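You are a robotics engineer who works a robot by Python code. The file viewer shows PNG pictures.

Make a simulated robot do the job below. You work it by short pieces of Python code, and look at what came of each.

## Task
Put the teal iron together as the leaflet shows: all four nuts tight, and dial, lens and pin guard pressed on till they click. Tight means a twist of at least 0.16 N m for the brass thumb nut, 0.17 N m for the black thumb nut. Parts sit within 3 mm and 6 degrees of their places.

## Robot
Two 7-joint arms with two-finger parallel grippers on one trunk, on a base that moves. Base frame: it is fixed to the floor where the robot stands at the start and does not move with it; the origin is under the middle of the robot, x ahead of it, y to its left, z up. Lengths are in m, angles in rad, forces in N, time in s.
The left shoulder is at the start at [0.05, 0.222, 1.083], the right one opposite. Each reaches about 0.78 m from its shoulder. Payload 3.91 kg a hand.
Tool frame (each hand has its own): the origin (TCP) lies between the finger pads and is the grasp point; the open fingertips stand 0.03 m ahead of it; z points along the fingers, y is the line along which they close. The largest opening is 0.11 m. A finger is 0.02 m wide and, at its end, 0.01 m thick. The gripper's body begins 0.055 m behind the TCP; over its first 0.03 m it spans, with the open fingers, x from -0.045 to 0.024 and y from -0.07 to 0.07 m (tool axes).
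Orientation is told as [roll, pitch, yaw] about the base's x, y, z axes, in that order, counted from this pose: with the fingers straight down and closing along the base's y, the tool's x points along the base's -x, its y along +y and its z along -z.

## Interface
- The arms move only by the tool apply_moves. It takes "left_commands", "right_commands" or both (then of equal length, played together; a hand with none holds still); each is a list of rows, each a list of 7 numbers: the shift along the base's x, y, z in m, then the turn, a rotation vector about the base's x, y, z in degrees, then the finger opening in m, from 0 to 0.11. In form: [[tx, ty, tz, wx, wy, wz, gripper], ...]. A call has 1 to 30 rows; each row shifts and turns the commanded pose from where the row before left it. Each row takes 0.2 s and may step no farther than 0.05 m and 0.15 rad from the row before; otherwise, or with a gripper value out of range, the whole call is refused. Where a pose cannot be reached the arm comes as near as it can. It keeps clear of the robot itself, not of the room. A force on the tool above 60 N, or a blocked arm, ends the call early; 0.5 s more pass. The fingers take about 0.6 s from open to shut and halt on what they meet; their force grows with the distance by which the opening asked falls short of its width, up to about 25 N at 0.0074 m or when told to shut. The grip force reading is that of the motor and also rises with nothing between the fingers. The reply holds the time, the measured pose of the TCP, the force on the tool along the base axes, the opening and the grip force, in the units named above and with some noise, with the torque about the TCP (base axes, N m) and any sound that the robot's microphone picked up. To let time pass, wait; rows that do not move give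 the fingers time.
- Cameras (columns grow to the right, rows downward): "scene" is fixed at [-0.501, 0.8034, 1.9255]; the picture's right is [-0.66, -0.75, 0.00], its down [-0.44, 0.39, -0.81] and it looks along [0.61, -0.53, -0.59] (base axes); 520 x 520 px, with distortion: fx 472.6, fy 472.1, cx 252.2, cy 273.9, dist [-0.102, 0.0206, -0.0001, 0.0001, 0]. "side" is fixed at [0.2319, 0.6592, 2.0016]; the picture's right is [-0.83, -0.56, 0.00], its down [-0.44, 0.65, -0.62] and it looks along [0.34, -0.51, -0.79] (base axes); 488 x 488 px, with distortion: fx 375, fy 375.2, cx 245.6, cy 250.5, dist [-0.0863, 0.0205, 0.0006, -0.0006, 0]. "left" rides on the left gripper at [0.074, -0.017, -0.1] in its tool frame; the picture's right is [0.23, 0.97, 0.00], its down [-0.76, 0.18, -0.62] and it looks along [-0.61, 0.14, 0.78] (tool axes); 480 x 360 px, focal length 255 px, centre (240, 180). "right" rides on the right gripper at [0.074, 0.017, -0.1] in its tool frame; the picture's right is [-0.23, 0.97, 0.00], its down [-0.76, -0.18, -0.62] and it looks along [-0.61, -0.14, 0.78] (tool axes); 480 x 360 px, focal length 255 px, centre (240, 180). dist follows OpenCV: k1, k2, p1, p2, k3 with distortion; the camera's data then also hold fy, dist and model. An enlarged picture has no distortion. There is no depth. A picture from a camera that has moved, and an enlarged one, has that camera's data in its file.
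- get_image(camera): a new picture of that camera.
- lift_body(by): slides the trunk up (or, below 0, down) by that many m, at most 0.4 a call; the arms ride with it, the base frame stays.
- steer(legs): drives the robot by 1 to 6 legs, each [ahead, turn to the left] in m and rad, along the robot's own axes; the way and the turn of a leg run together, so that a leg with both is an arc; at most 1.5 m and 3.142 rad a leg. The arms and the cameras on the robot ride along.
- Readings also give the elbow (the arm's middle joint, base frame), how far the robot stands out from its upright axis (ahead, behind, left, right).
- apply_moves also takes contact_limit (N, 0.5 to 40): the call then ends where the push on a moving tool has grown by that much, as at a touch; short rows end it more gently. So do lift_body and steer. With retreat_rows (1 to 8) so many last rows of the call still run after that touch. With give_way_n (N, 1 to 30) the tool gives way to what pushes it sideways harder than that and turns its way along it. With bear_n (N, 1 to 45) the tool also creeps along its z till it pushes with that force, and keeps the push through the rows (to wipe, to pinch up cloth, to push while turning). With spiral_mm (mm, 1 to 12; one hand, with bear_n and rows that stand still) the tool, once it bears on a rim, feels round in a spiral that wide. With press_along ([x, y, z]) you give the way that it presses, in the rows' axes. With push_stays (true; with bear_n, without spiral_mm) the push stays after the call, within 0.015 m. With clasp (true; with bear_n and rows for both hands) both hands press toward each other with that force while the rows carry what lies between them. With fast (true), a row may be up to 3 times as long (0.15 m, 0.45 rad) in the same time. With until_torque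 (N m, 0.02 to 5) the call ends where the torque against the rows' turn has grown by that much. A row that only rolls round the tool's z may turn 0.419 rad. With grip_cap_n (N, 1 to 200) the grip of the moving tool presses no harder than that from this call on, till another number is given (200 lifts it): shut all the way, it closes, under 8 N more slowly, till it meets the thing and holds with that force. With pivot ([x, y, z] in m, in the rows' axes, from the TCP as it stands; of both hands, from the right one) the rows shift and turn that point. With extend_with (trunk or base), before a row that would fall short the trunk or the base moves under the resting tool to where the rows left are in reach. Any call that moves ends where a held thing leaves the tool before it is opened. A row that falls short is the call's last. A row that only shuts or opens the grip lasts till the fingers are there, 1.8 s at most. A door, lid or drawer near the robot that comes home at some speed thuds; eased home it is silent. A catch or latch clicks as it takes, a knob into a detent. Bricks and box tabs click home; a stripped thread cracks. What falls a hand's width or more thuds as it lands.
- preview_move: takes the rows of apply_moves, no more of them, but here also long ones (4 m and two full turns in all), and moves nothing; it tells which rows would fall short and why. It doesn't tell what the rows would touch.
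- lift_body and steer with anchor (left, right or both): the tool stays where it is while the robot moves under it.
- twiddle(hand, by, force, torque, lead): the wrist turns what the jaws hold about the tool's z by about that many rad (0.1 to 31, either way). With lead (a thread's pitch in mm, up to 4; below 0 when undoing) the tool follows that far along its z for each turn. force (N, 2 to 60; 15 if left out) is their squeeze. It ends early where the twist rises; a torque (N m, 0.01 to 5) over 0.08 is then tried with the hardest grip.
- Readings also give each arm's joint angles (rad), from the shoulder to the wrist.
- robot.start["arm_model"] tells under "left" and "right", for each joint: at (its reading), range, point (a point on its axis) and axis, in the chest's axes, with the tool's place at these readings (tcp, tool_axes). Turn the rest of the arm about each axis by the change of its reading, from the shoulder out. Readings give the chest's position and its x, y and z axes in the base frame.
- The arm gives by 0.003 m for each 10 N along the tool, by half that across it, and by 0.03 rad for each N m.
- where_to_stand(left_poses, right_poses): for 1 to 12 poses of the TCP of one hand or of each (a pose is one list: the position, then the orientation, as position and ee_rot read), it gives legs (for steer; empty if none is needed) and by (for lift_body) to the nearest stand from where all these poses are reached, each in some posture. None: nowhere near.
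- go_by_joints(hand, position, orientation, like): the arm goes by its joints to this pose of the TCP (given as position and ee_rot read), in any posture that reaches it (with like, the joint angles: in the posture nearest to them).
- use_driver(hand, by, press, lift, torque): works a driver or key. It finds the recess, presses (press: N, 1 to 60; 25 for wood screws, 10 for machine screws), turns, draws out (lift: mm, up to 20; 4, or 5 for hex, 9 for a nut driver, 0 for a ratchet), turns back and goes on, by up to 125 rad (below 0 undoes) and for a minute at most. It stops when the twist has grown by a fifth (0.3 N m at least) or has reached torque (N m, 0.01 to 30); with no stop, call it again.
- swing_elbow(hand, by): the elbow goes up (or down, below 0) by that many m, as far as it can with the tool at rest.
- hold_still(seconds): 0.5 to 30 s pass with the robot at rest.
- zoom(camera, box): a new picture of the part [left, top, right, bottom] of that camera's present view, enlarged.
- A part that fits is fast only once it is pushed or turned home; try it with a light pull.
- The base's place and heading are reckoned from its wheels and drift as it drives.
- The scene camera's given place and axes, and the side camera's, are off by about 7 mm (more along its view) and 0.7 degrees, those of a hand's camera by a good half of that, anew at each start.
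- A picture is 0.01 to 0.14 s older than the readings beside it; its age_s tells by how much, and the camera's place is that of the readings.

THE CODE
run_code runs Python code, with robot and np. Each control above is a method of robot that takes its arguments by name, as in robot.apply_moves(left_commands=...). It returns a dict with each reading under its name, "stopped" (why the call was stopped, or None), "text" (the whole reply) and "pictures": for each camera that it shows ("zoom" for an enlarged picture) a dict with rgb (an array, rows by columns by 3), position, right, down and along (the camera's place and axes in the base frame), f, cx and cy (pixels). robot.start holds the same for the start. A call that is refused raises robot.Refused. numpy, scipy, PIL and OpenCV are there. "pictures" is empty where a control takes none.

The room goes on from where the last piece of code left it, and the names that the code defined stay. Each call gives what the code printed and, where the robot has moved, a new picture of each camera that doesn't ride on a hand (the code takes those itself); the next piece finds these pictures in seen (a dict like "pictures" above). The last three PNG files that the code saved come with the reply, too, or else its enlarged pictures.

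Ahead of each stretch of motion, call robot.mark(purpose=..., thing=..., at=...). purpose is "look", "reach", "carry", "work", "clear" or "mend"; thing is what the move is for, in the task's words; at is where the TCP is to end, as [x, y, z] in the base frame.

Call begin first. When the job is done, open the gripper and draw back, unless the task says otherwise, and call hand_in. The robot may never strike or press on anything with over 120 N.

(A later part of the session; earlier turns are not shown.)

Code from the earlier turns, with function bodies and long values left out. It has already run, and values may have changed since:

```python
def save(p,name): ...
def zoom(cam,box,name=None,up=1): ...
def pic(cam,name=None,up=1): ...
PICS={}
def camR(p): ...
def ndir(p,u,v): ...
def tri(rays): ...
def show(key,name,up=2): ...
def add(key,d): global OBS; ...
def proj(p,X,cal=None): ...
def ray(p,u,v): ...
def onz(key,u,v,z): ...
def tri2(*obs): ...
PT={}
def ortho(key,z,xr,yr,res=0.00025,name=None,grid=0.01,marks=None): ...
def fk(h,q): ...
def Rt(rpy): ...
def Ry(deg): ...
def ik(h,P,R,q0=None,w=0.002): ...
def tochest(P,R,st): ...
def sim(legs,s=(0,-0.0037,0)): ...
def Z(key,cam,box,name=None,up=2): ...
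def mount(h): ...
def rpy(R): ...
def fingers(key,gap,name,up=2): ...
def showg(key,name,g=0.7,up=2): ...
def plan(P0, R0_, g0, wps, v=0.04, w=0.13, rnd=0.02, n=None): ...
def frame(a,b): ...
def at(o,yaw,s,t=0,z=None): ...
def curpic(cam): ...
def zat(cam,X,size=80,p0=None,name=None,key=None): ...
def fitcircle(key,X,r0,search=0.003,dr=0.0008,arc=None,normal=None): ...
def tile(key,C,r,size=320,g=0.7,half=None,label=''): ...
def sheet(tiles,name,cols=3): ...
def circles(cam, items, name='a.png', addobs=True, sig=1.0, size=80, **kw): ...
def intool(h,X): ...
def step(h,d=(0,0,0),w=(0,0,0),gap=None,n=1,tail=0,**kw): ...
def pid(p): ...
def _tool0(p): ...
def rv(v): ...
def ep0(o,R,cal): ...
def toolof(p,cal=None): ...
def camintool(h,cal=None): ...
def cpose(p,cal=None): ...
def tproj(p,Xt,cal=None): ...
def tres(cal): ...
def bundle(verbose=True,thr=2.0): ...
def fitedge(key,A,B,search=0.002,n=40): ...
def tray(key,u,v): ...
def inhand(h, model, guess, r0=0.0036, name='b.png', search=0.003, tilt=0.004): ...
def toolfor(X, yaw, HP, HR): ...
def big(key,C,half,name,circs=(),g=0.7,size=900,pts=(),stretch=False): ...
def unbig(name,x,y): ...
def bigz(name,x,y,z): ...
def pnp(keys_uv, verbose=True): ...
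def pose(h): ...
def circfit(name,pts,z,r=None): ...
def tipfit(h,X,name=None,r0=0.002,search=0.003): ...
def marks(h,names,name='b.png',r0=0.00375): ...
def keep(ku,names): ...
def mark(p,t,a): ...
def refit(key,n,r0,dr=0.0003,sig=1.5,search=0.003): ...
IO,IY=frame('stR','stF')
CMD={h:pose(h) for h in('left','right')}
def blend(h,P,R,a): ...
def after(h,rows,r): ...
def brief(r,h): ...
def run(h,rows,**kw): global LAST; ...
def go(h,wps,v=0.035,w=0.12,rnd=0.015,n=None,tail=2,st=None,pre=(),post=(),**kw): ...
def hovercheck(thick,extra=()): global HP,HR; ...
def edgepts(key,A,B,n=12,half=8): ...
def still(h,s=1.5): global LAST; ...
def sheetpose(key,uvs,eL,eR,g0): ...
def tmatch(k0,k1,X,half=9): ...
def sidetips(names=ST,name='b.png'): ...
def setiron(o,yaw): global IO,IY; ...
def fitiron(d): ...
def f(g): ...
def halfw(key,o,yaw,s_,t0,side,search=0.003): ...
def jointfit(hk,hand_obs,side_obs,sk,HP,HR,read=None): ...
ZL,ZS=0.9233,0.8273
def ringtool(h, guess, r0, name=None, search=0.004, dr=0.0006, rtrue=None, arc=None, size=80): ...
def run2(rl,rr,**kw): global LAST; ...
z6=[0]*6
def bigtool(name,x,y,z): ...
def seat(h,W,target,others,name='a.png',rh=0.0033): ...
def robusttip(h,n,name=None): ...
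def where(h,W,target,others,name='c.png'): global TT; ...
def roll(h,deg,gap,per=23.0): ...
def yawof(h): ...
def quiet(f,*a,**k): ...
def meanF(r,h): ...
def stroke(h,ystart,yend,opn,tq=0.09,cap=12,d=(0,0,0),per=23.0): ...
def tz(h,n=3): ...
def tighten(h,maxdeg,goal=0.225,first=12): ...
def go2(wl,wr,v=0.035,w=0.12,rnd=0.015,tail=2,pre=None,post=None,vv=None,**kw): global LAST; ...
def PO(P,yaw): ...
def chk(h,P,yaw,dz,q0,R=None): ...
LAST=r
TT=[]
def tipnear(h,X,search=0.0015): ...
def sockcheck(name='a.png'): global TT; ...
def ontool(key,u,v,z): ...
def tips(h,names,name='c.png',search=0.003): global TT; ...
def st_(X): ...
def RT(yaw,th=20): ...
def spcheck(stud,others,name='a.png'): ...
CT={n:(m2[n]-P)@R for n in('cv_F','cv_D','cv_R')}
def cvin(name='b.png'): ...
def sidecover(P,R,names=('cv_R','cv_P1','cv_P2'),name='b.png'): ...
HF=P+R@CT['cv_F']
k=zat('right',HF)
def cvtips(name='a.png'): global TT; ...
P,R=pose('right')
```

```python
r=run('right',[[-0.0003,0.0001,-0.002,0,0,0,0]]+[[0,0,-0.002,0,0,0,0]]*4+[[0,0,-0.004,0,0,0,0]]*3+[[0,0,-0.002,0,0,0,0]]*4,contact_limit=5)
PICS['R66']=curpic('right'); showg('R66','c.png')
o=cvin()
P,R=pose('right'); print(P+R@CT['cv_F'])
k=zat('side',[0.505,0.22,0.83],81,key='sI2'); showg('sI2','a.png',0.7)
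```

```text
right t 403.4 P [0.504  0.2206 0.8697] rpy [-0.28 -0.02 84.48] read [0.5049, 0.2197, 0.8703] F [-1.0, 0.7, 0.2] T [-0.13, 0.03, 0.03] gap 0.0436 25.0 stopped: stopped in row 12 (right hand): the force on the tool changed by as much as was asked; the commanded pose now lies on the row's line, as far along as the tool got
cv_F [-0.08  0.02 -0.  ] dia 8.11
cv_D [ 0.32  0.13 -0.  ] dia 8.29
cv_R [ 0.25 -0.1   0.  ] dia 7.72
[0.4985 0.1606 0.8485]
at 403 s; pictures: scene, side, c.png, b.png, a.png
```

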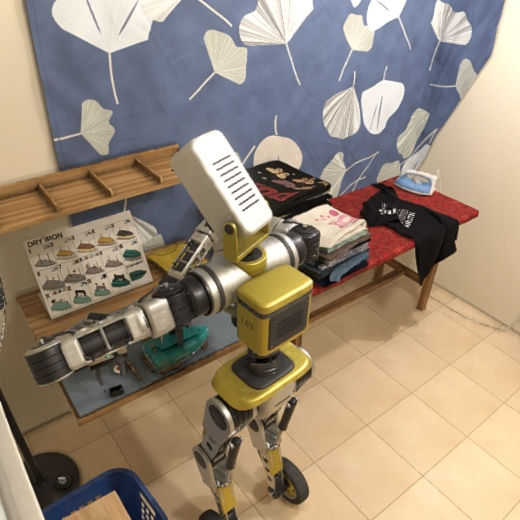

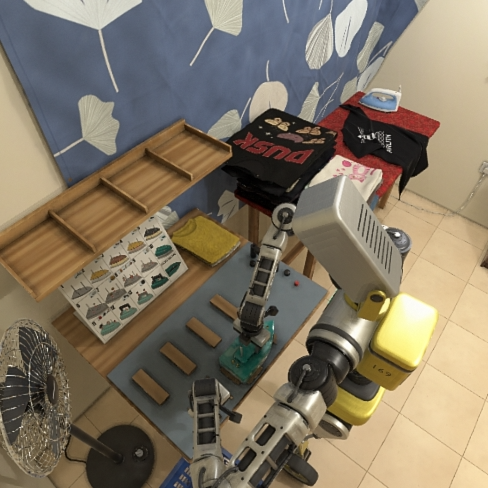

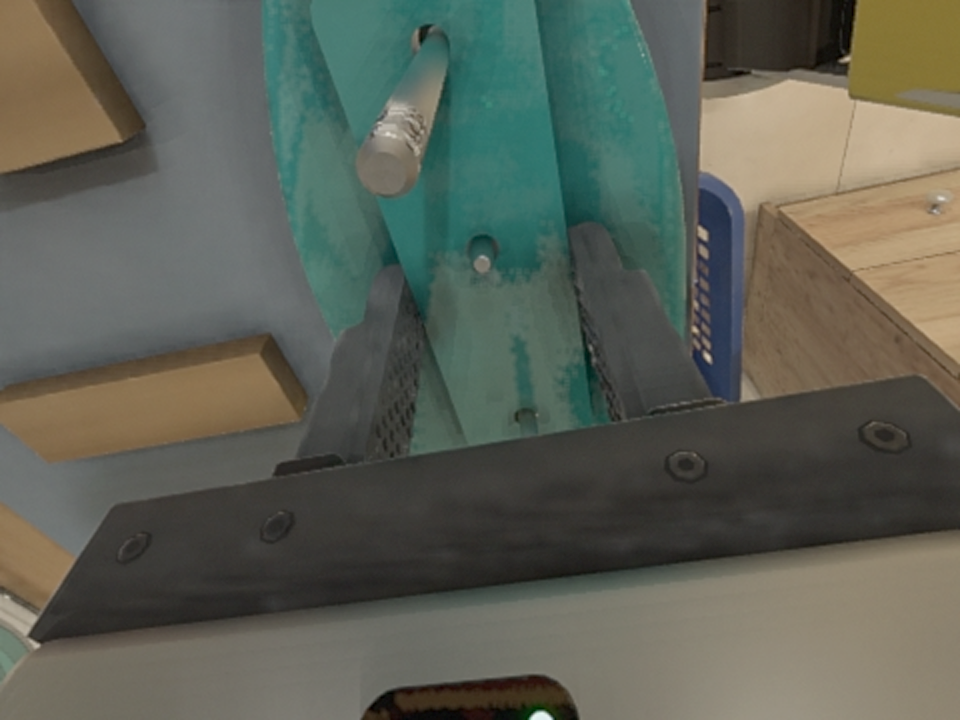

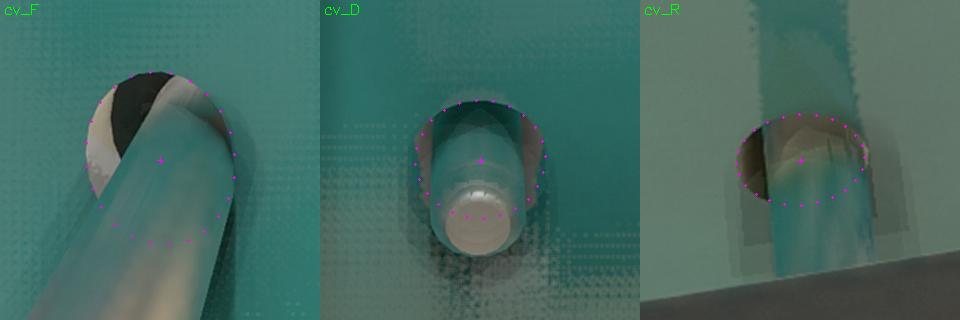

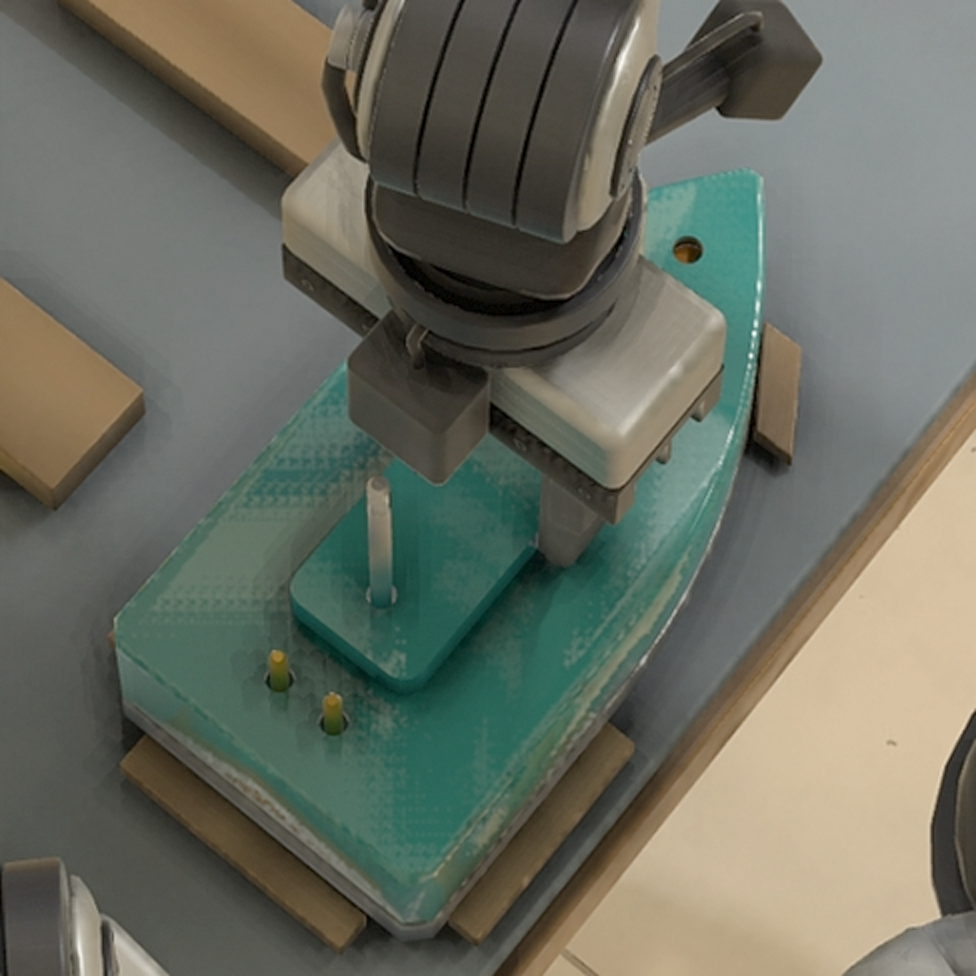

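```python
k=zat('side',[0.51,-0.103,0.80],81,key='sLens'); a=big(k,np.array([0.51,-0.103,0.80]),0.025,None,size=450)
k=zat('scene',[0.549,0.416,0.80],87,key='cDial'); b=big(k,np.array([0.52,0.44,0.80]),0.08,None,size=450)
k=zat('side',[0.549,0.416,0.80],81,key='sDial'); c=big(k,np.array([0.549,0.416,0.80]),0.04,None,size=450)
k=zat('left',[0.549,0.416,0.80],80,key='lDial'); d=big(k,np.array([0.549,0.416,0.80]),0.03,None,size=450)
sheet([a,b,c,d],'a.png',2)
k=zat('left',[0.475,0.467,0.805],90,key='lG'); showg('lG','b.png',0.5)
k=Z('leaf2','side',[88,300,128,340]); showg('leaf2','c.png',0.8)
```

```text
at 403 s; pictures: a.png, b.png, c.png
```

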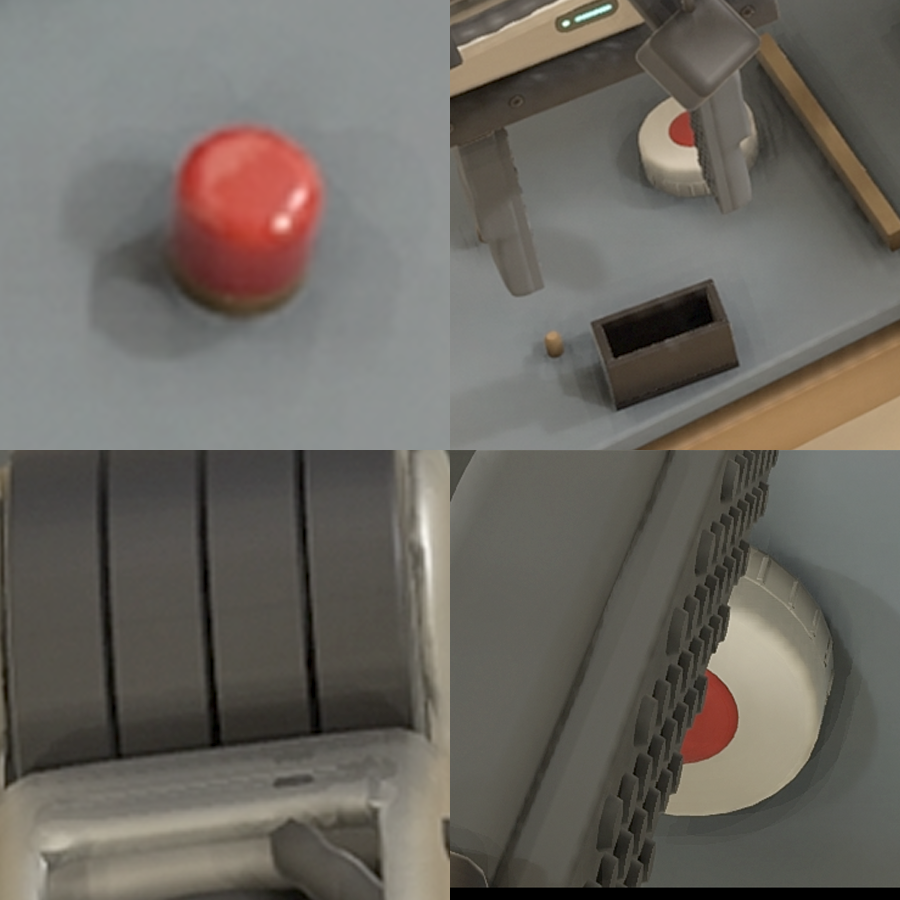

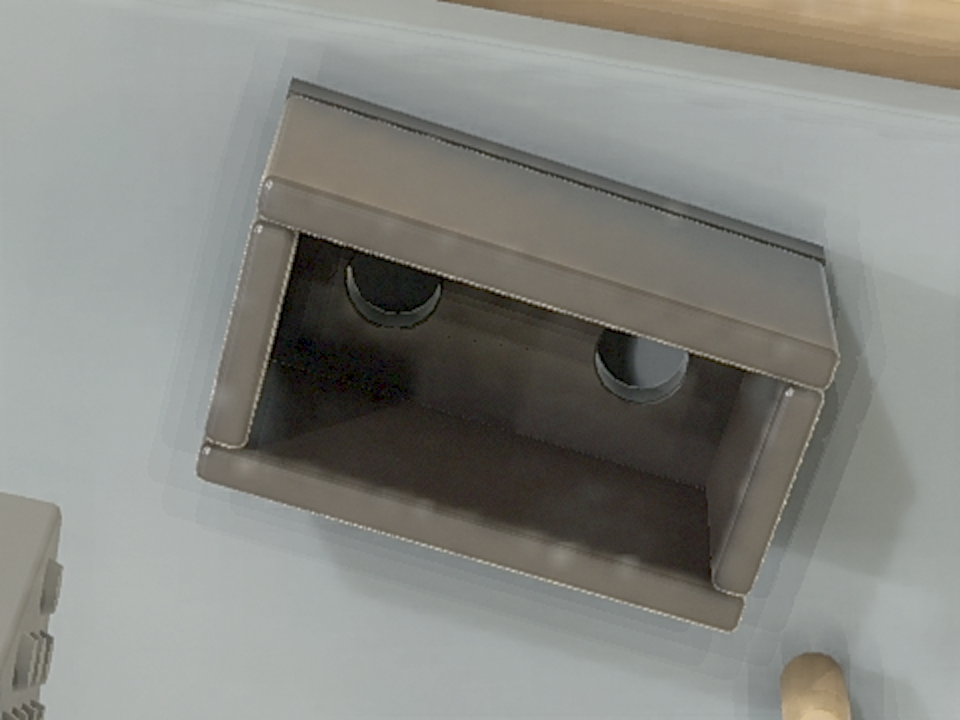

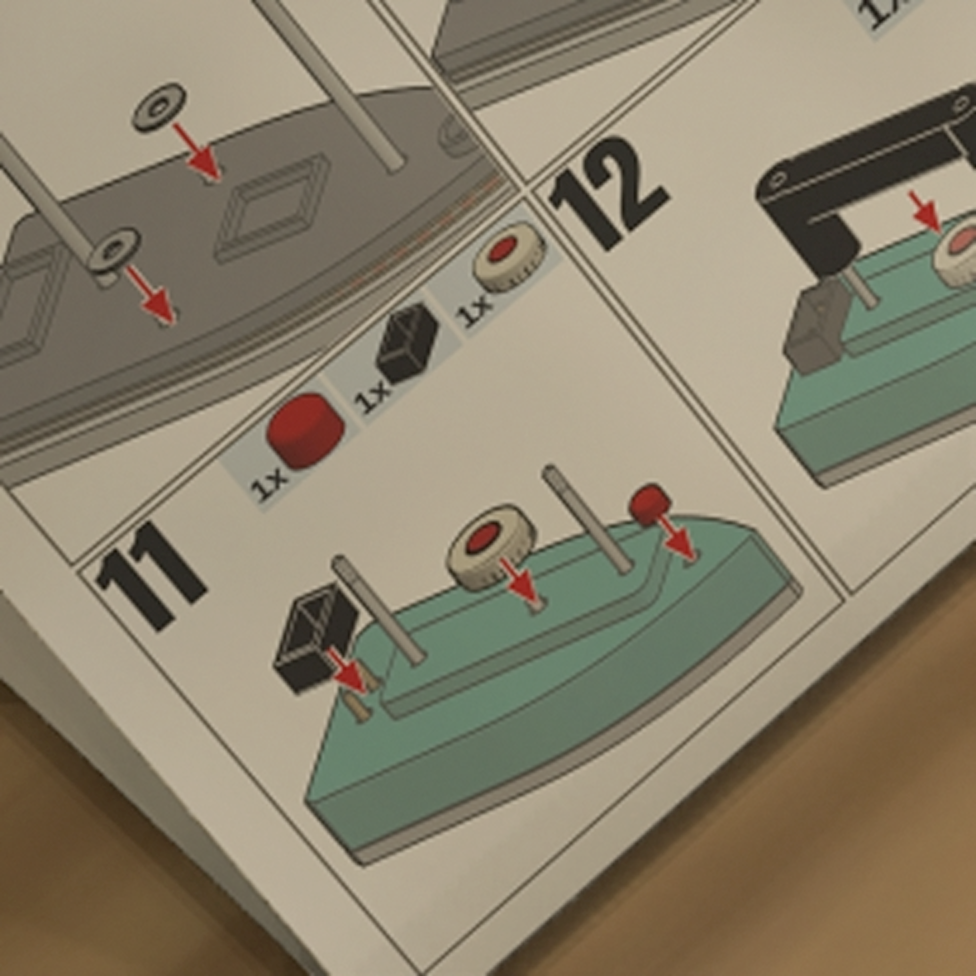

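```python
b1,b2=onz('lG',292,78,0.792),onz('lG',823,247,0.792); print(b1,b2,np.linalg.norm(b2-b1))
for z in (0.810,0.812,0.814):
    cs=np.array([onz('lG',u,v,z) for u,v in [(262,175),(843,352),(740,635),(194,476)]]); print(z,cs.mean(0),cs[0],cs[1],[(round(np.linalg.norm(cs[(i+1)%4]-cs[i])*1000,1),round(np.degrees(np.arctan2(*(cs[(i+1)%4]-cs[i])[1::-1])),1)) for i in range(4)])
print(onz('lG',394,283,0.7945),onz('lG',642,358,0.7945))
print(onz('lG',815,680,0.792))
# lens from the side camera and the right camera's earlier views
for key,uv in (('R64',(838,205)),('R63',(791,183)),('R57',(684,171)),('R53',(343,220))):
    print(key,[np.round(onz(key,*uv,z),4) for z in (0.806,0.811)])
for z in (0.806,0.809,0.812):
    C,r_,s=fitcircle('sLens',[0.51,-0.103,z],0.008,search=0.006,dr=0.0006); print(C,r_,s)
```

```text
[0.46   0.4521 0.792 ] [0.4696 0.4908 0.792 ] 0.0398796171058143
0.81 [0.4763 0.469  0.81  ] [0.4608 0.4518 0.81  ] [0.4703 0.4912 0.81  ] [(np.float64(40.5), np.float64(76.5)), (np.float64(22.2), np.float64(-13.1)), (np.float64(40.7), np.float64(-104.0)), (np.float64(21.9), np.float64(166.5))]
0.812 [0.4754 0.469  0.812 ] [0.4602 0.452  0.812 ] [0.4695 0.491  0.812 ] [(np.float64(40.1), np.float64(76.5)), (np.float64(22.0), np.float64(-13.1)), (np.float64(40.3), np.float64(-104.0)), (np.float64(21.6), np.float64(166.5))]
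0.814 [0.4746 0.469  0.814 ] [0.4595 0.4522 0.814 ] [0.4687 0.4908 0.814 ] [(np.float64(39.6), np.float64(76.5)), (np.float64(21.7), np.float64(-13.1)), (np.float64(39.8), np.float64(-104.0)), (np.float64(21.4), np.float64(166.5))]
[0.4733 0.4596 0.7945] [0.4777 0.4781 0.7945]
[0.5047 0.4942 0.792 ]
R64 [array([ 0.511 , -0.1025,  0.806 ]), array([ 0.5139, -0.0996,  0.811 ])]
R63 [array([ 0.5094, -0.1024,  0.806 ]), array([ 0.5119, -0.0999,  0.811 ])]
R57 [array([ 0.5078, -0.1061,  0.806 ]), array([ 0.5092, -0.1064,  0.811 ])]
R53 [array([ 0.5075, -0.1055,  0.806 ]), array([ 0.5072, -0.108 ,  0.811 ])]
[ 0.5093 -0.1056  0.806 ] 0.0073 8.171989976831853
[ 0.5086 -0.1036  0.809 ] 0.0073 8.173604215479365
[ 0.5079 -0.1017  0.812 ] 0.0073 8.174961074690668
at 403 s; pictures: none, as the robot has not moved
```

```python
q=np.array(LAST['right_joint angles']); print(q)
for nm,P_,y in [('up',[0.504,0.22,0.975],84),('via',[0.52,0.03,0.96],125),('lens',[0.5085,-0.1045,0.86],150),('lens',[0.5085,-0.1045,0.828],150),('via',[0.515,0.0,0.93],200),('seat',[0.497,0.126,0.93],255),('seat',[0.497,0.126,0.871],255),('seat',[0.497,0.126,0.871],262)]:
    q,e,m_,el=chk('right',P_,y,0.12,q); print(nm,np.round(q,2),'e %.4f'%e,'marg %.2f j%d'%(m_.min(),m_.argmin()+1),np.round(el,2))
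ortho('sI2',0.849,(0.46,0.55),(0.10,0.33),0.00025,'a.png',0.01)
```

```text
[ 1.562 -0.145 -2.084  1.67   1.501 -1.063  0.339]
up [ 1.75 -0.07 -1.88  1.79  1.69 -1.22  0.33] e 0.0000 marg 0.33 j2 [ 0.55 -0.04  1.26]
via [ 1.85  0.55 -2.11  2.22  1.53 -1.12 -0.6 ] e 0.0000 marg 0.30 j4 [ 0.51 -0.22  1.28]
lens [ 1.78  0.9  -2.5   2.18  1.19 -0.88 -1.28] e 0.0000 marg 0.07 j3 [ 0.45 -0.31  1.24]
lens [ 1.67  0.86 -2.5   2.11  1.11 -0.83 -1.24] e 0.0000 marg 0.07 j3 [ 0.46 -0.3   1.22]
via [ 1.88  0.59 -2.29  2.24  1.44 -0.99 -1.91] e 0.0000 marg 0.27 j4 [ 0.5  -0.23  1.28]
seat [ 1.79  0.15 -2.11  2.06  1.54 -1.03 -2.61] e 0.0000 marg 0.39 j7 [ 0.55 -0.11  1.27]
seat [ 1.66  0.1  -2.21  1.97  1.39 -0.96 -2.57] e 0.0000 marg 0.36 j3 [ 0.55 -0.1   1.23]
seat [ 1.67  0.1  -2.22  1.97  1.39 -0.95 -2.69] e 0.0000 marg 0.31 j7 [ 0.55 -0.09  1.23]
at 403 s; pictures: a.png
```

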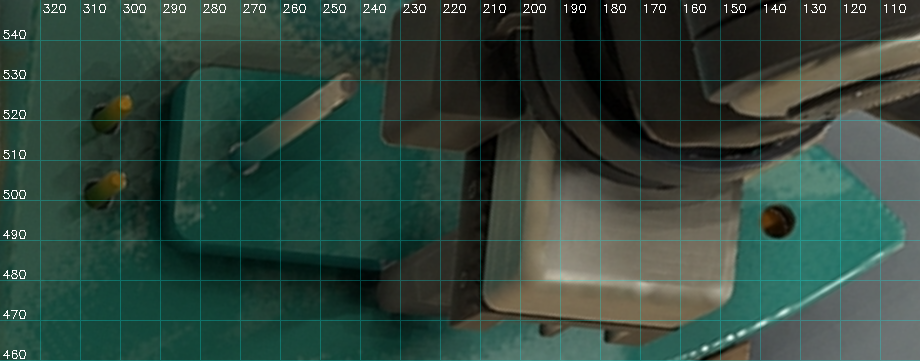

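```python
Pr=CMD['right'][0]; LN=np.array([0.5085,-0.1045,0.809])
Pl,_=toolof(PICS['lG']); CMD['left']=(np.array([Pl[0],Pl[1],0.8862]),CMD['left'][1])
Gg=np.array([0.4754,0.469,0.831])-Ry(-13.5)@[-0.002,0,0]
Hl=np.array([LN[0],LN[1],0.858])-Ry(150)@[0.004,0,0]
mark('reach','lens (right hand) and pin guard (left hand)',Hl)
r=go2([(Gg+[0,0,0.03],Ry(-13.5),0.055),(Gg,Ry(-13.5),0.055)],
      [(Pr+[0,0,0.05],None,0.056),(Pr+[0,0,0.108],None,0.05),([0.52,0.04,0.97],Ry(122),0.035),(Hl+[0.002,0.02,0.045],Ry(147),0.028),(Hl,Ry(150),0.028)],v=0.04,w=0.14,vv={'left':0.01},
      pre={'right':[z6+[0.056]]},post={'left':[z6+[0.055],z6+[0.046]]+[z6+[0.0]]*4},grip_cap_n=200)
PICS['R67']=curpic('right'); showg('R67','a.png')
k=zat('right',LN-[0,0,0.008],80,key='rLens'); big(k,LN-[0,0,0.008],0.02,'b.png',[(LN,0.0075),([LN[0],LN[1],0.792],0.0075)],size=700)
P,R=pose('left'); k=zat('left',P+R@[-0.002,0,0.025],120,key='lG2'); showg('lG2','c.png',0.5)
```

```text
rows 18
left t 407.0 P [0.4731 0.4694 0.8309] rpy [ -0.19  -0.16 -13.36] read [0.4712, 0.4691, 0.8306] F [0.2, 0.4, -0.4] T [0.01, 0.03, 0.03] gap 0.0393 25.2 stopped: None
   true-cmd mm [-0.4 -0.  -0.1] [-0.22 -0.11  0.14]
right t 407.0 P [ 0.5045 -0.1027  0.8582] rpy [ -0.02  -0.11 149.69] read [0.5057, -0.1028, 0.8578] F [0.3, 0.1, 0.0] T [-0.01, -0.03, -0.01] gap 0.0277 0.1 stopped: None
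   true-cmd mm [-0.5 -0.2  0.2] [ 0.07  0.09 -0.31]
at 407 s; pictures: scene, side, a.png, b.png, c.png
```

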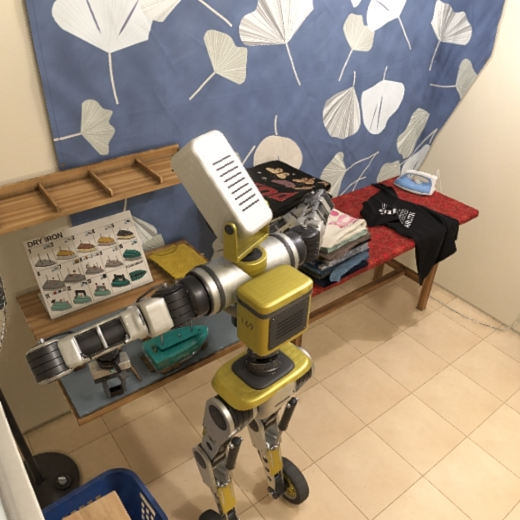

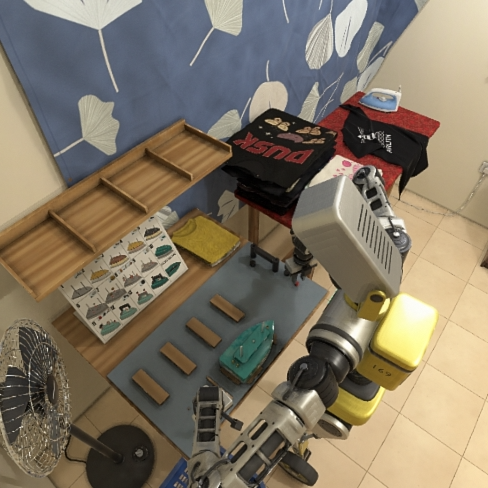

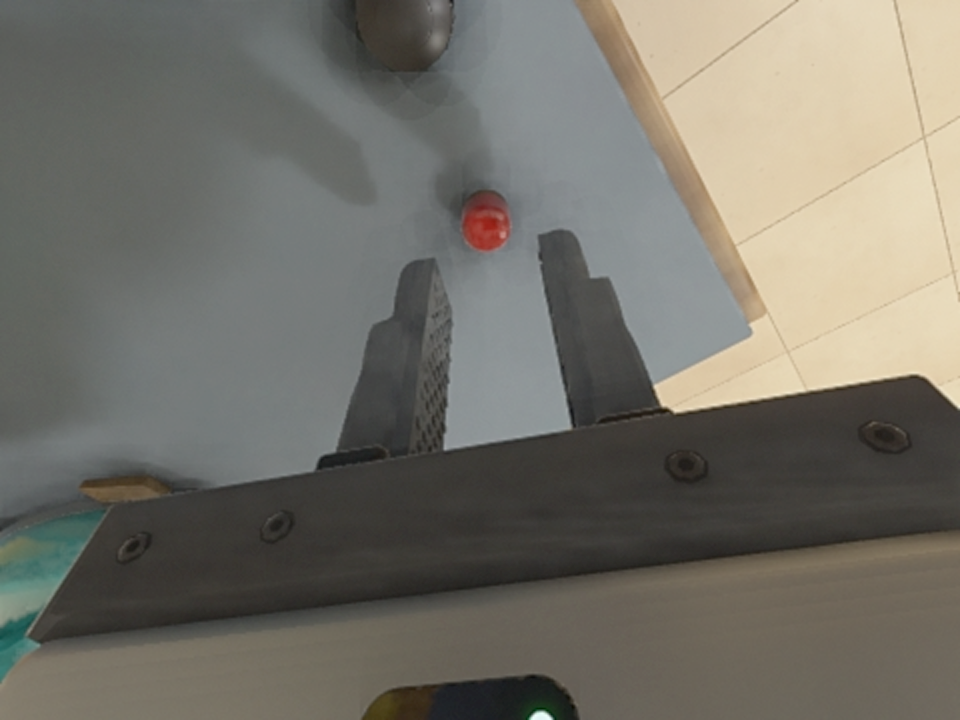

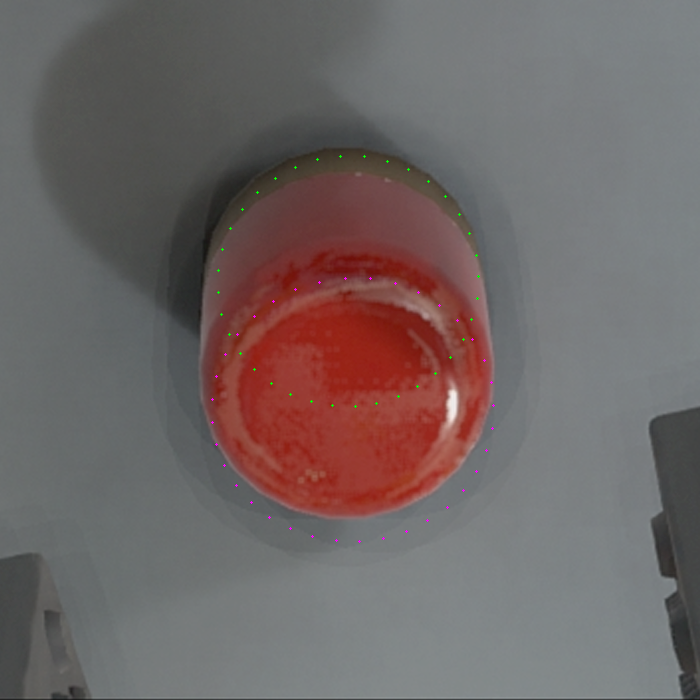

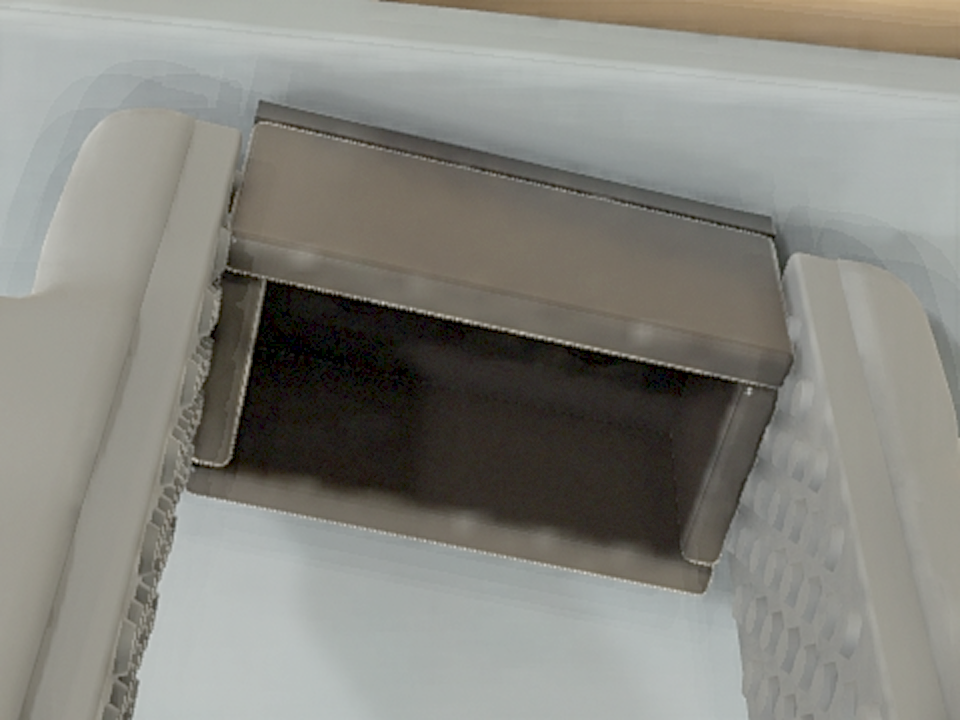

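```python
top=np.array([ontool('lG2',u,v,0.0187) for u,v in [(228,236),(793,355),(710,596),(184,494)]]); print(top*1000,top.mean(0)*1000)
print(ontool('lG2',257,101,0.0387)*1000,ontool('lG2',773,218,0.0387)*1000)
GW=np.array([top.mean(0)[0],top.mean(0)[1],0.0387])
Pp,R=toolof(PICS['rLens']); a0=np.degrees(np.arctan2(R[1,0],R[0,0]))
C,r_,s=fitcircle('rLens',[LN[0],LN[1],0.792],0.008,search=0.002,dr=0.0003,arc=(a0-85,a0+85)); print(C,r_,s)
for z in (0.794,0.795,0.796): print(z,fitcircle('rLens',[C[0],C[1],z],r_,search=0.0003,dr=0.0002,arc=(a0-60,a0+60)))
G=np.array([C[0],C[1],0.8275])-Ry(150)@[0.005,0,0]
CMD['right']=(np.array([Pp[0],Pp[1],0.858]),CMD['right'][1])
r=go('right',[(G+[0,0,0.015],Ry(150),0.028),(G,Ry(150),0.028)],v=0.009,post=[z6+[0.02],z6+[0.0],z6+[0.0]],tail=1,grip_cap_n=200)
P,R=pose('right'); k=zat('right',P+R@[0.005,0,0.027],80,key='rLens2'); big(k,P+R@[0.005,0,0.027],0.02,'a.png',[([C[0],C[1],0.792],0.008)],size=700)
```

```text
[[  7.6459 -19.8132  18.7   ]
 [  7.6478  20.0369  18.7   ]
 [-14.2611  20.5157  18.7   ]
 [-14.1522 -19.9457  18.7   ]] [-3.2799  0.1985 18.7   ]
[  8.2147 -20.0438  38.7   ] [ 7.9604 20.4063 38.7   ]
[ 0.5074 -0.1032  0.792 ] 0.008274245926256777 5.2839008910492336
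0.794 (array([ 0.508 , -0.1037,  0.794 ]), 0.00827779355730766, np.float64(4.681832172530695))
0.795 (array([ 0.5086, -0.1041,  0.795 ]), 0.007974245926256777, np.float64(4.594146208979315))
0.796 (array([ 0.5073, -0.1029,  0.796 ]), 0.008563764449272952, np.float64(2.385425827761985))
right t 409.3 P [ 0.503  -0.1014  0.8279] rpy [  0.01   0.23 150.27] read [0.5033, -0.1008, 0.8283] F [-2.1, -0.6, -0.7] T [-0.01, -0.03, 0.03] gap 0.0141 24.9 stopped: None
   true-cmd mm [-0.1 -0.7  0.4] [-0.12 -0.2   0.27]
at 409 s; pictures: scene, side, a.png
```

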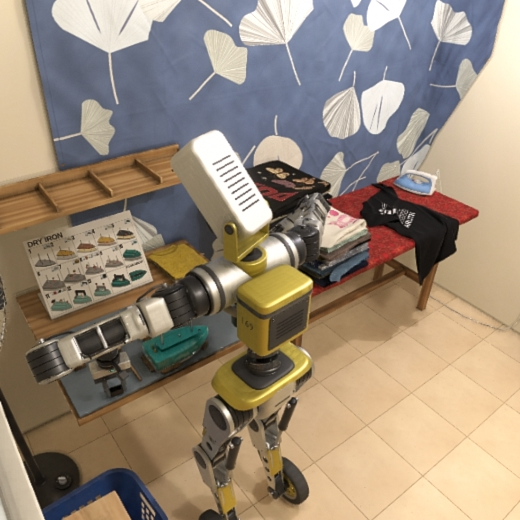

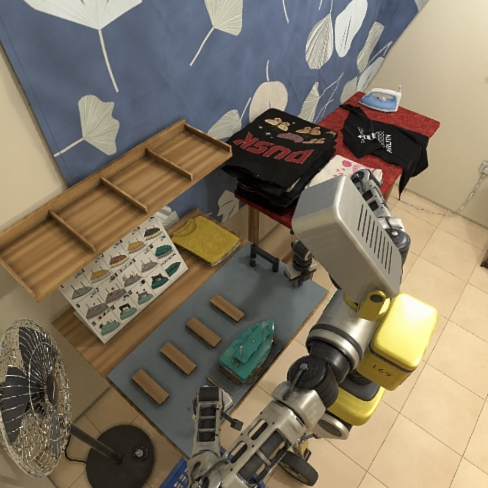

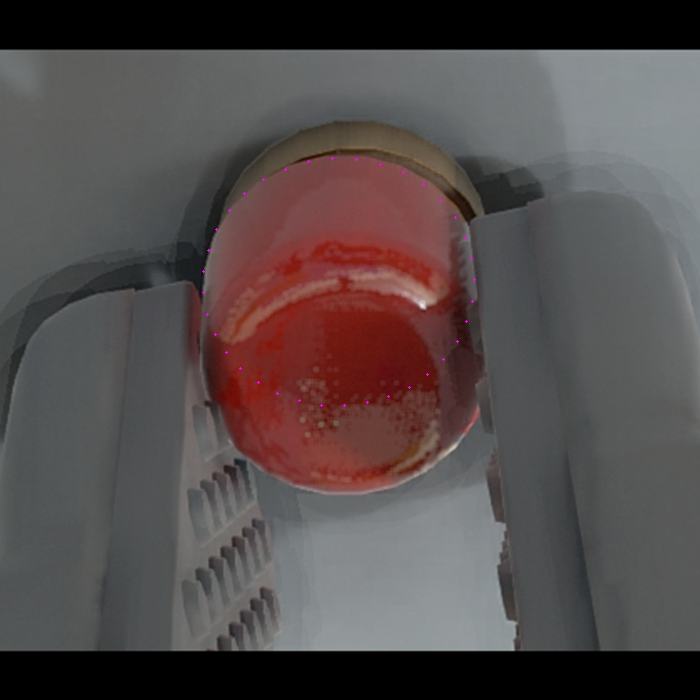

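```python
P,R=toolof(PICS['rLens2']); a0=np.degrees(np.arctan2(R[1,0],R[0,0]))
C,r_,s=fitcircle('rLens2',P+R@[0.005,0,0.033],0.008,search=0.0015,dr=0.0001,arc=(a0-55,a0+55)); NW=(C-P)@R; print(NW*1000,r_,s)
k=zat('side',[0.505,0.22,0.83],81,key='sI3'); showg('sI3','c.png',0.7)
LH,r_,s=fitcircle('sI3',at(IO,IY,0.139,0,0.838),0.004,search=0.003,dr=0.0006); print(LH,st_(LH),r_,s)
for n in ('stF','stR'): C,r_,s=fitcircle('sI3',PT[n],0.0021,search=0.002,dr=0.0001); print(n,st_(C))
NW[1]=0.0; Rn_=Ry(262); Tn=LH+[0,0,0.015]-Rn_@NW+[-0.001,0,0]; print(Tn)
Pr=CMD['right'][0]
mark('carry','lens',Tn-[0,0,0.015])
r=go('right',[(Pr+[0,0,0.03],None,0),([0.51,-0.03,0.91],Ry(195),0),([Tn[0],0.09,0.915],Ry(258),0),(Tn+[0,-0.001,0.012],Rn_,0),(Tn+[0,0,0.003],None,0)],v=0.03,w=0.14,rnd=0.008,pre=[[0,0,0.003,0,0,0,0]]*2,tail=0,post=[[0,0,-0.0015,0,0,0,0]]*2+[z6+[0]]*3)
PICS['R68']=curpic('right'); showg('R68','b.png')
k=zat('right',LH+[0,0,0.008],80,key='rLH'); big(k,LH+[0,0,0.008],0.02,'a.png',[(LH,0.004)],size=700)
```

```text
[ 5.7702 -0.1294 33.0031] 0.008158943797377026 6.247507222629135
[0.4973 0.1306 0.838 ] [140.53   0.88] 0.004224156423597036 9.24885312956882
stF [110.51  -0.24]
stR [ 0.31 -0.04]
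[0.4955 0.1249 0.886 ]
right t 414.7 P [0.4948 0.1242 0.8932] rpy [  0.27   0.02 -97.84] read [0.4953, 0.1249, 0.8937] F [0.7, -1.2, -0.1] T [0.0, 0.02, 0.0] gap 0.0141 25.0 stopped: None
   true-cmd mm [-0.7 -0.7  1.2] [-0.02 -0.27  0.15]
at 415 s; pictures: scene, side, c.png, b.png, a.png
```

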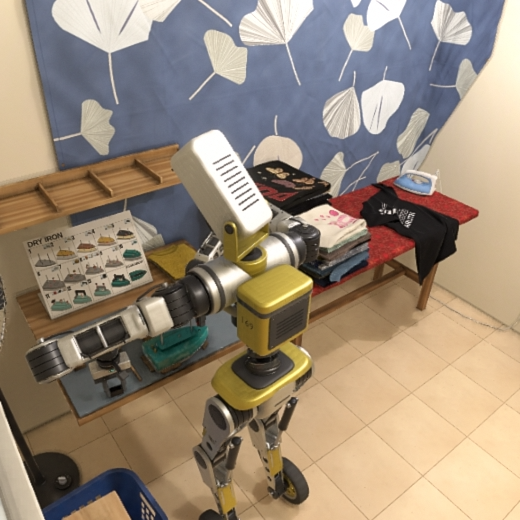

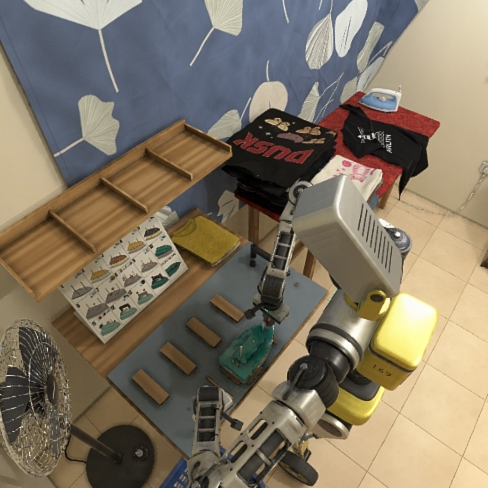

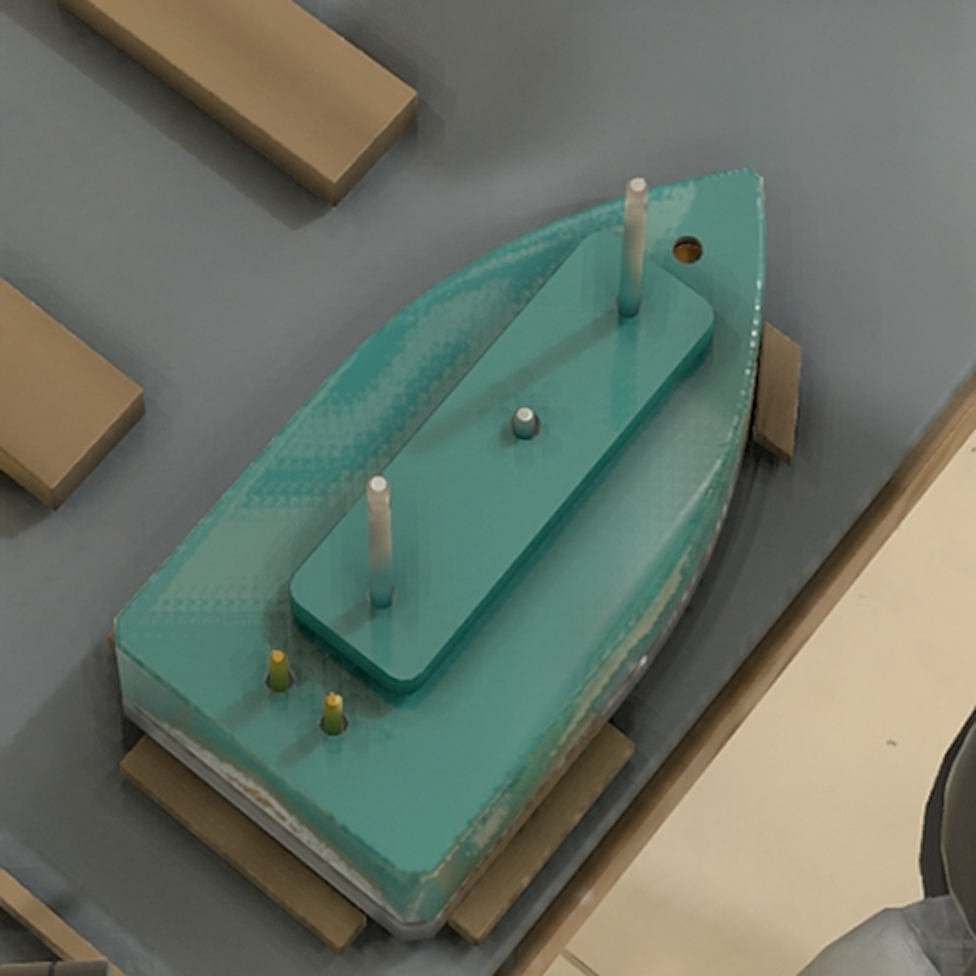

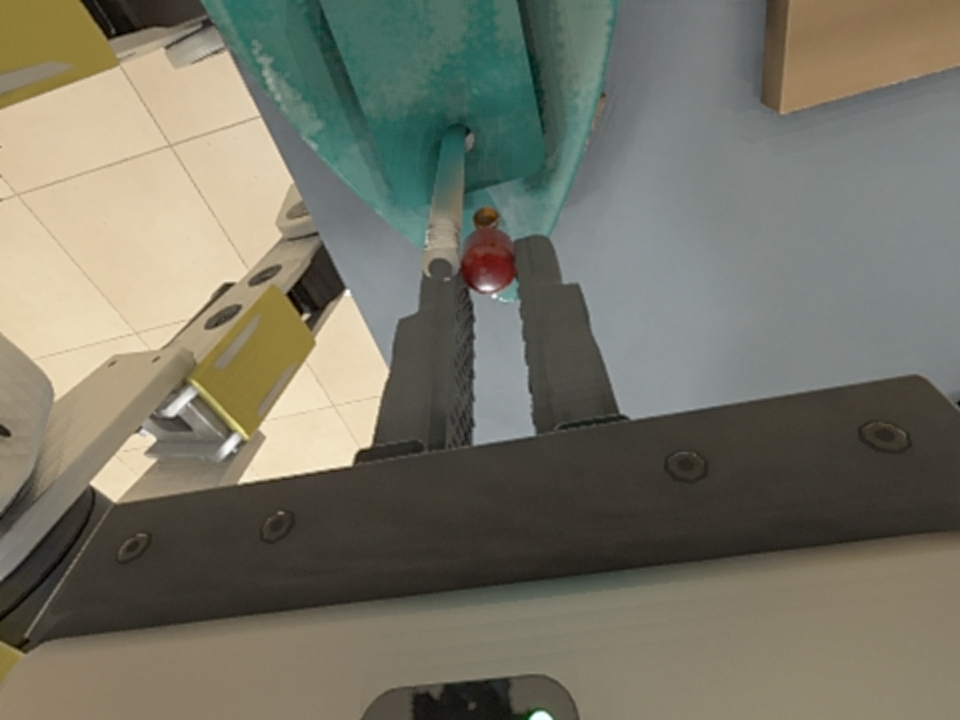

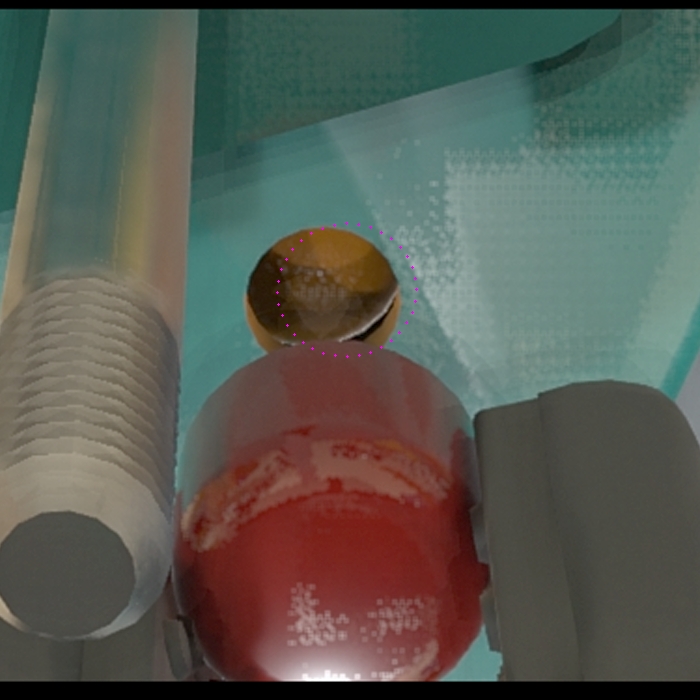

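```python
TT=[]; ob=[tipnear('right',PT['stF'],0.003)]
k='rLH'; P,R=toolof(PICS[k]); a0=np.degrees(np.arctan2(R[1,0],R[0,0]))
C,r_,s=fitcircle(k,LH,0.0043,search=0.003,dr=0.0003,arc=(a0-120,a0+120)); print(C,r_,s)
Cb,rb,s=fitcircle(k,P+R@NW,0.0081,search=0.001,dr=0.0001,arc=(a0-70,a0+70)); print('lens in tool',(Cb-P)@R*1000,rb,s,'direct',(Cb-C)*1000)
big(k,LH+[0,0,0.008],0.02,'a.png',[(C,r_),(Cb,rb)],size=700)
LHs=LH+[0,0.0004,0]
P,R=pnp(ob+[(k,*proj(PICS[k],C)[0],LHs,2.0)]); print(P,rpy(R),'lens - hole',(P+R@NW-LHs)*1000)
k=zat('scene',P+R@NW,87); big(k,P+R@NW,0.04,'b.png',[(P+R@NW,0.008)],size=600)
k=zat('side',[0.51,-0.103,0.80],81); big(k,np.array([0.51,-0.103,0.80]),0.025,'c.png',size=450)
```

```text
[0.4958 0.1305 0.838 ] 0.004439172670653025 8.82227686614274
lens in tool [ 5.7671 -0.1604 33.0024] 0.008156493612124071 5.89800619655327 direct [-0.1791 -0.5639 22.1999]
pose offset [ 1.47  0.16 -0.36  1.    0.29 -0.43] res [ 0.4  0.1 -0.2 -0.6]
[0.4963 0.1244 0.8928] [  0.2426   0.0697 -97.8698] lens - hole [-0.0752 -0.8985 21.846 ]
at 415 s; pictures: a.png, b.png, c.png
```

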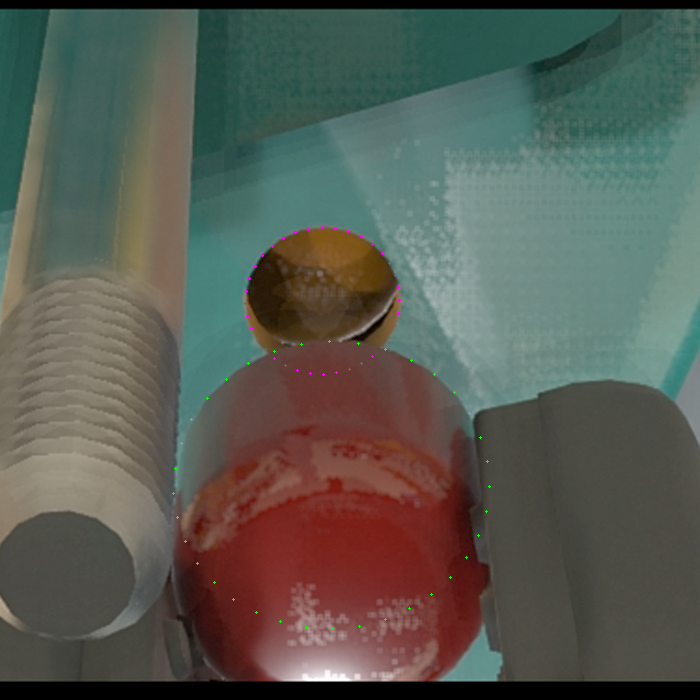

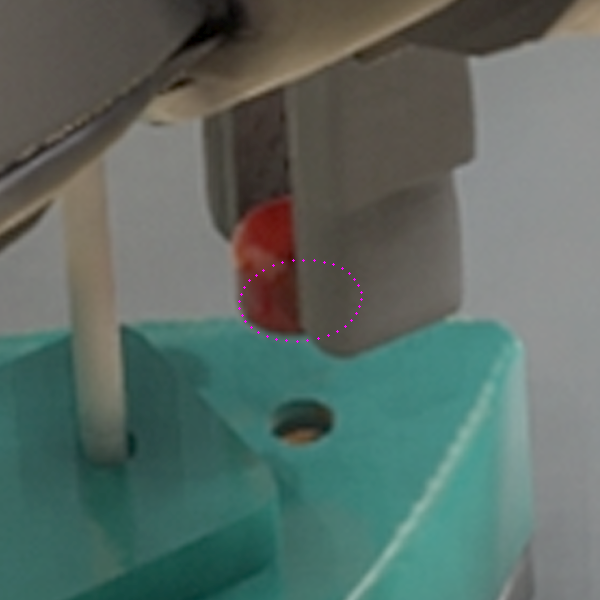

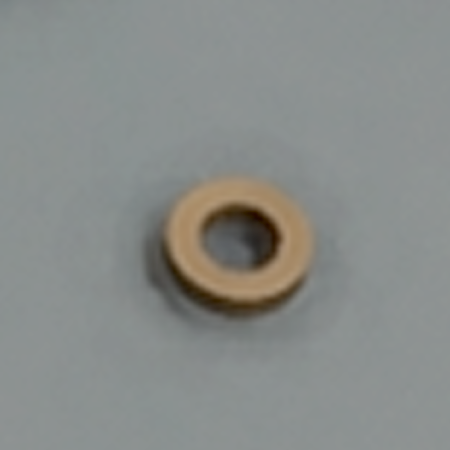

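```python
def fronthole(X0):
    k=zat('right',X0); P,R=toolof(PICS[k]); C,r_,s=fitcircle(k,X0,0.004,search=0.002,dr=0.0001); TT.append(tile(k,C,r_,size=240)); return k,C
TT=[]; k,FH=fronthole(at(IO,IY,0.1103,0.0007,0.849)); print(st_(FH)); sheet(TT,'c.png',1)
r=run('right',[[0.0001,0.0007,-0.003,0,0,0,0]]+[[0,0,-0.005,0,0,0,0]]*2+[[0,0,-0.003,0,0,0,0],[0,0,-0.0012,0,0,0,0]]+[z6+[0]]*3)
def lenscheck():
    global TT; TT=[]; ob=[tipnear('right',PT['stF'],0.003)]; P,R=pnp(ob,False)
    k,C=fronthole(FH); P,R=pnp(ob+[(k,*proj(PICS[k],C)[0],FH,2.0)]); print(P,rpy(R),'lens - hole',(P+R@NW-LHs)*1000)
    k=zat('right',P+R@NW,80); a0=np.degrees(np.arctan2(R[1,0],R[0,0])); Cb,rb,s=fitcircle(k,P+R@NW,0.0081,search=0.001,dr=0.0001,arc=(a0-70,a0+70)); print('lens in tool',(Cb-P)@R*1000)
    big(k,P+R@NW,0.02,'a.png',[(LHs,0.0044),(Cb,rb)],size=600); sheet(TT,'c.png',2)
    k=zat('scene',P+R@NW,87); big(k,P+R@NW,0.03,'b.png',size=500)
lenscheck()
```

```text
[111.19   0.53]
right t 416.4 P [0.4948 0.1254 0.8759] rpy [  0.25  -0.03 -97.92] read [0.4946, 0.1257, 0.8758] F [-0.5, -0.3, 0.5] T [0.0, 0.0, -0.03] gap 0.0141 25.0 stopped: None
   true-cmd mm [-0.6 -0.1  0.8] [-0.06 -0.18  0.04]
pose offset [ 1.32  0.33 -0.43  0.24  0.63 -0.37] res [ 0.3 -0.  -0.2 -0.2]
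[0.4961 0.1257 0.8754] [  0.2156  -0.0248 -97.9412] lens - hole [-0.2678  0.3748  4.4369]
lens in tool [ 6.1168 -0.0539 33.0028]
at 416 s; pictures: scene, side, a.png, c.png, b.png
```

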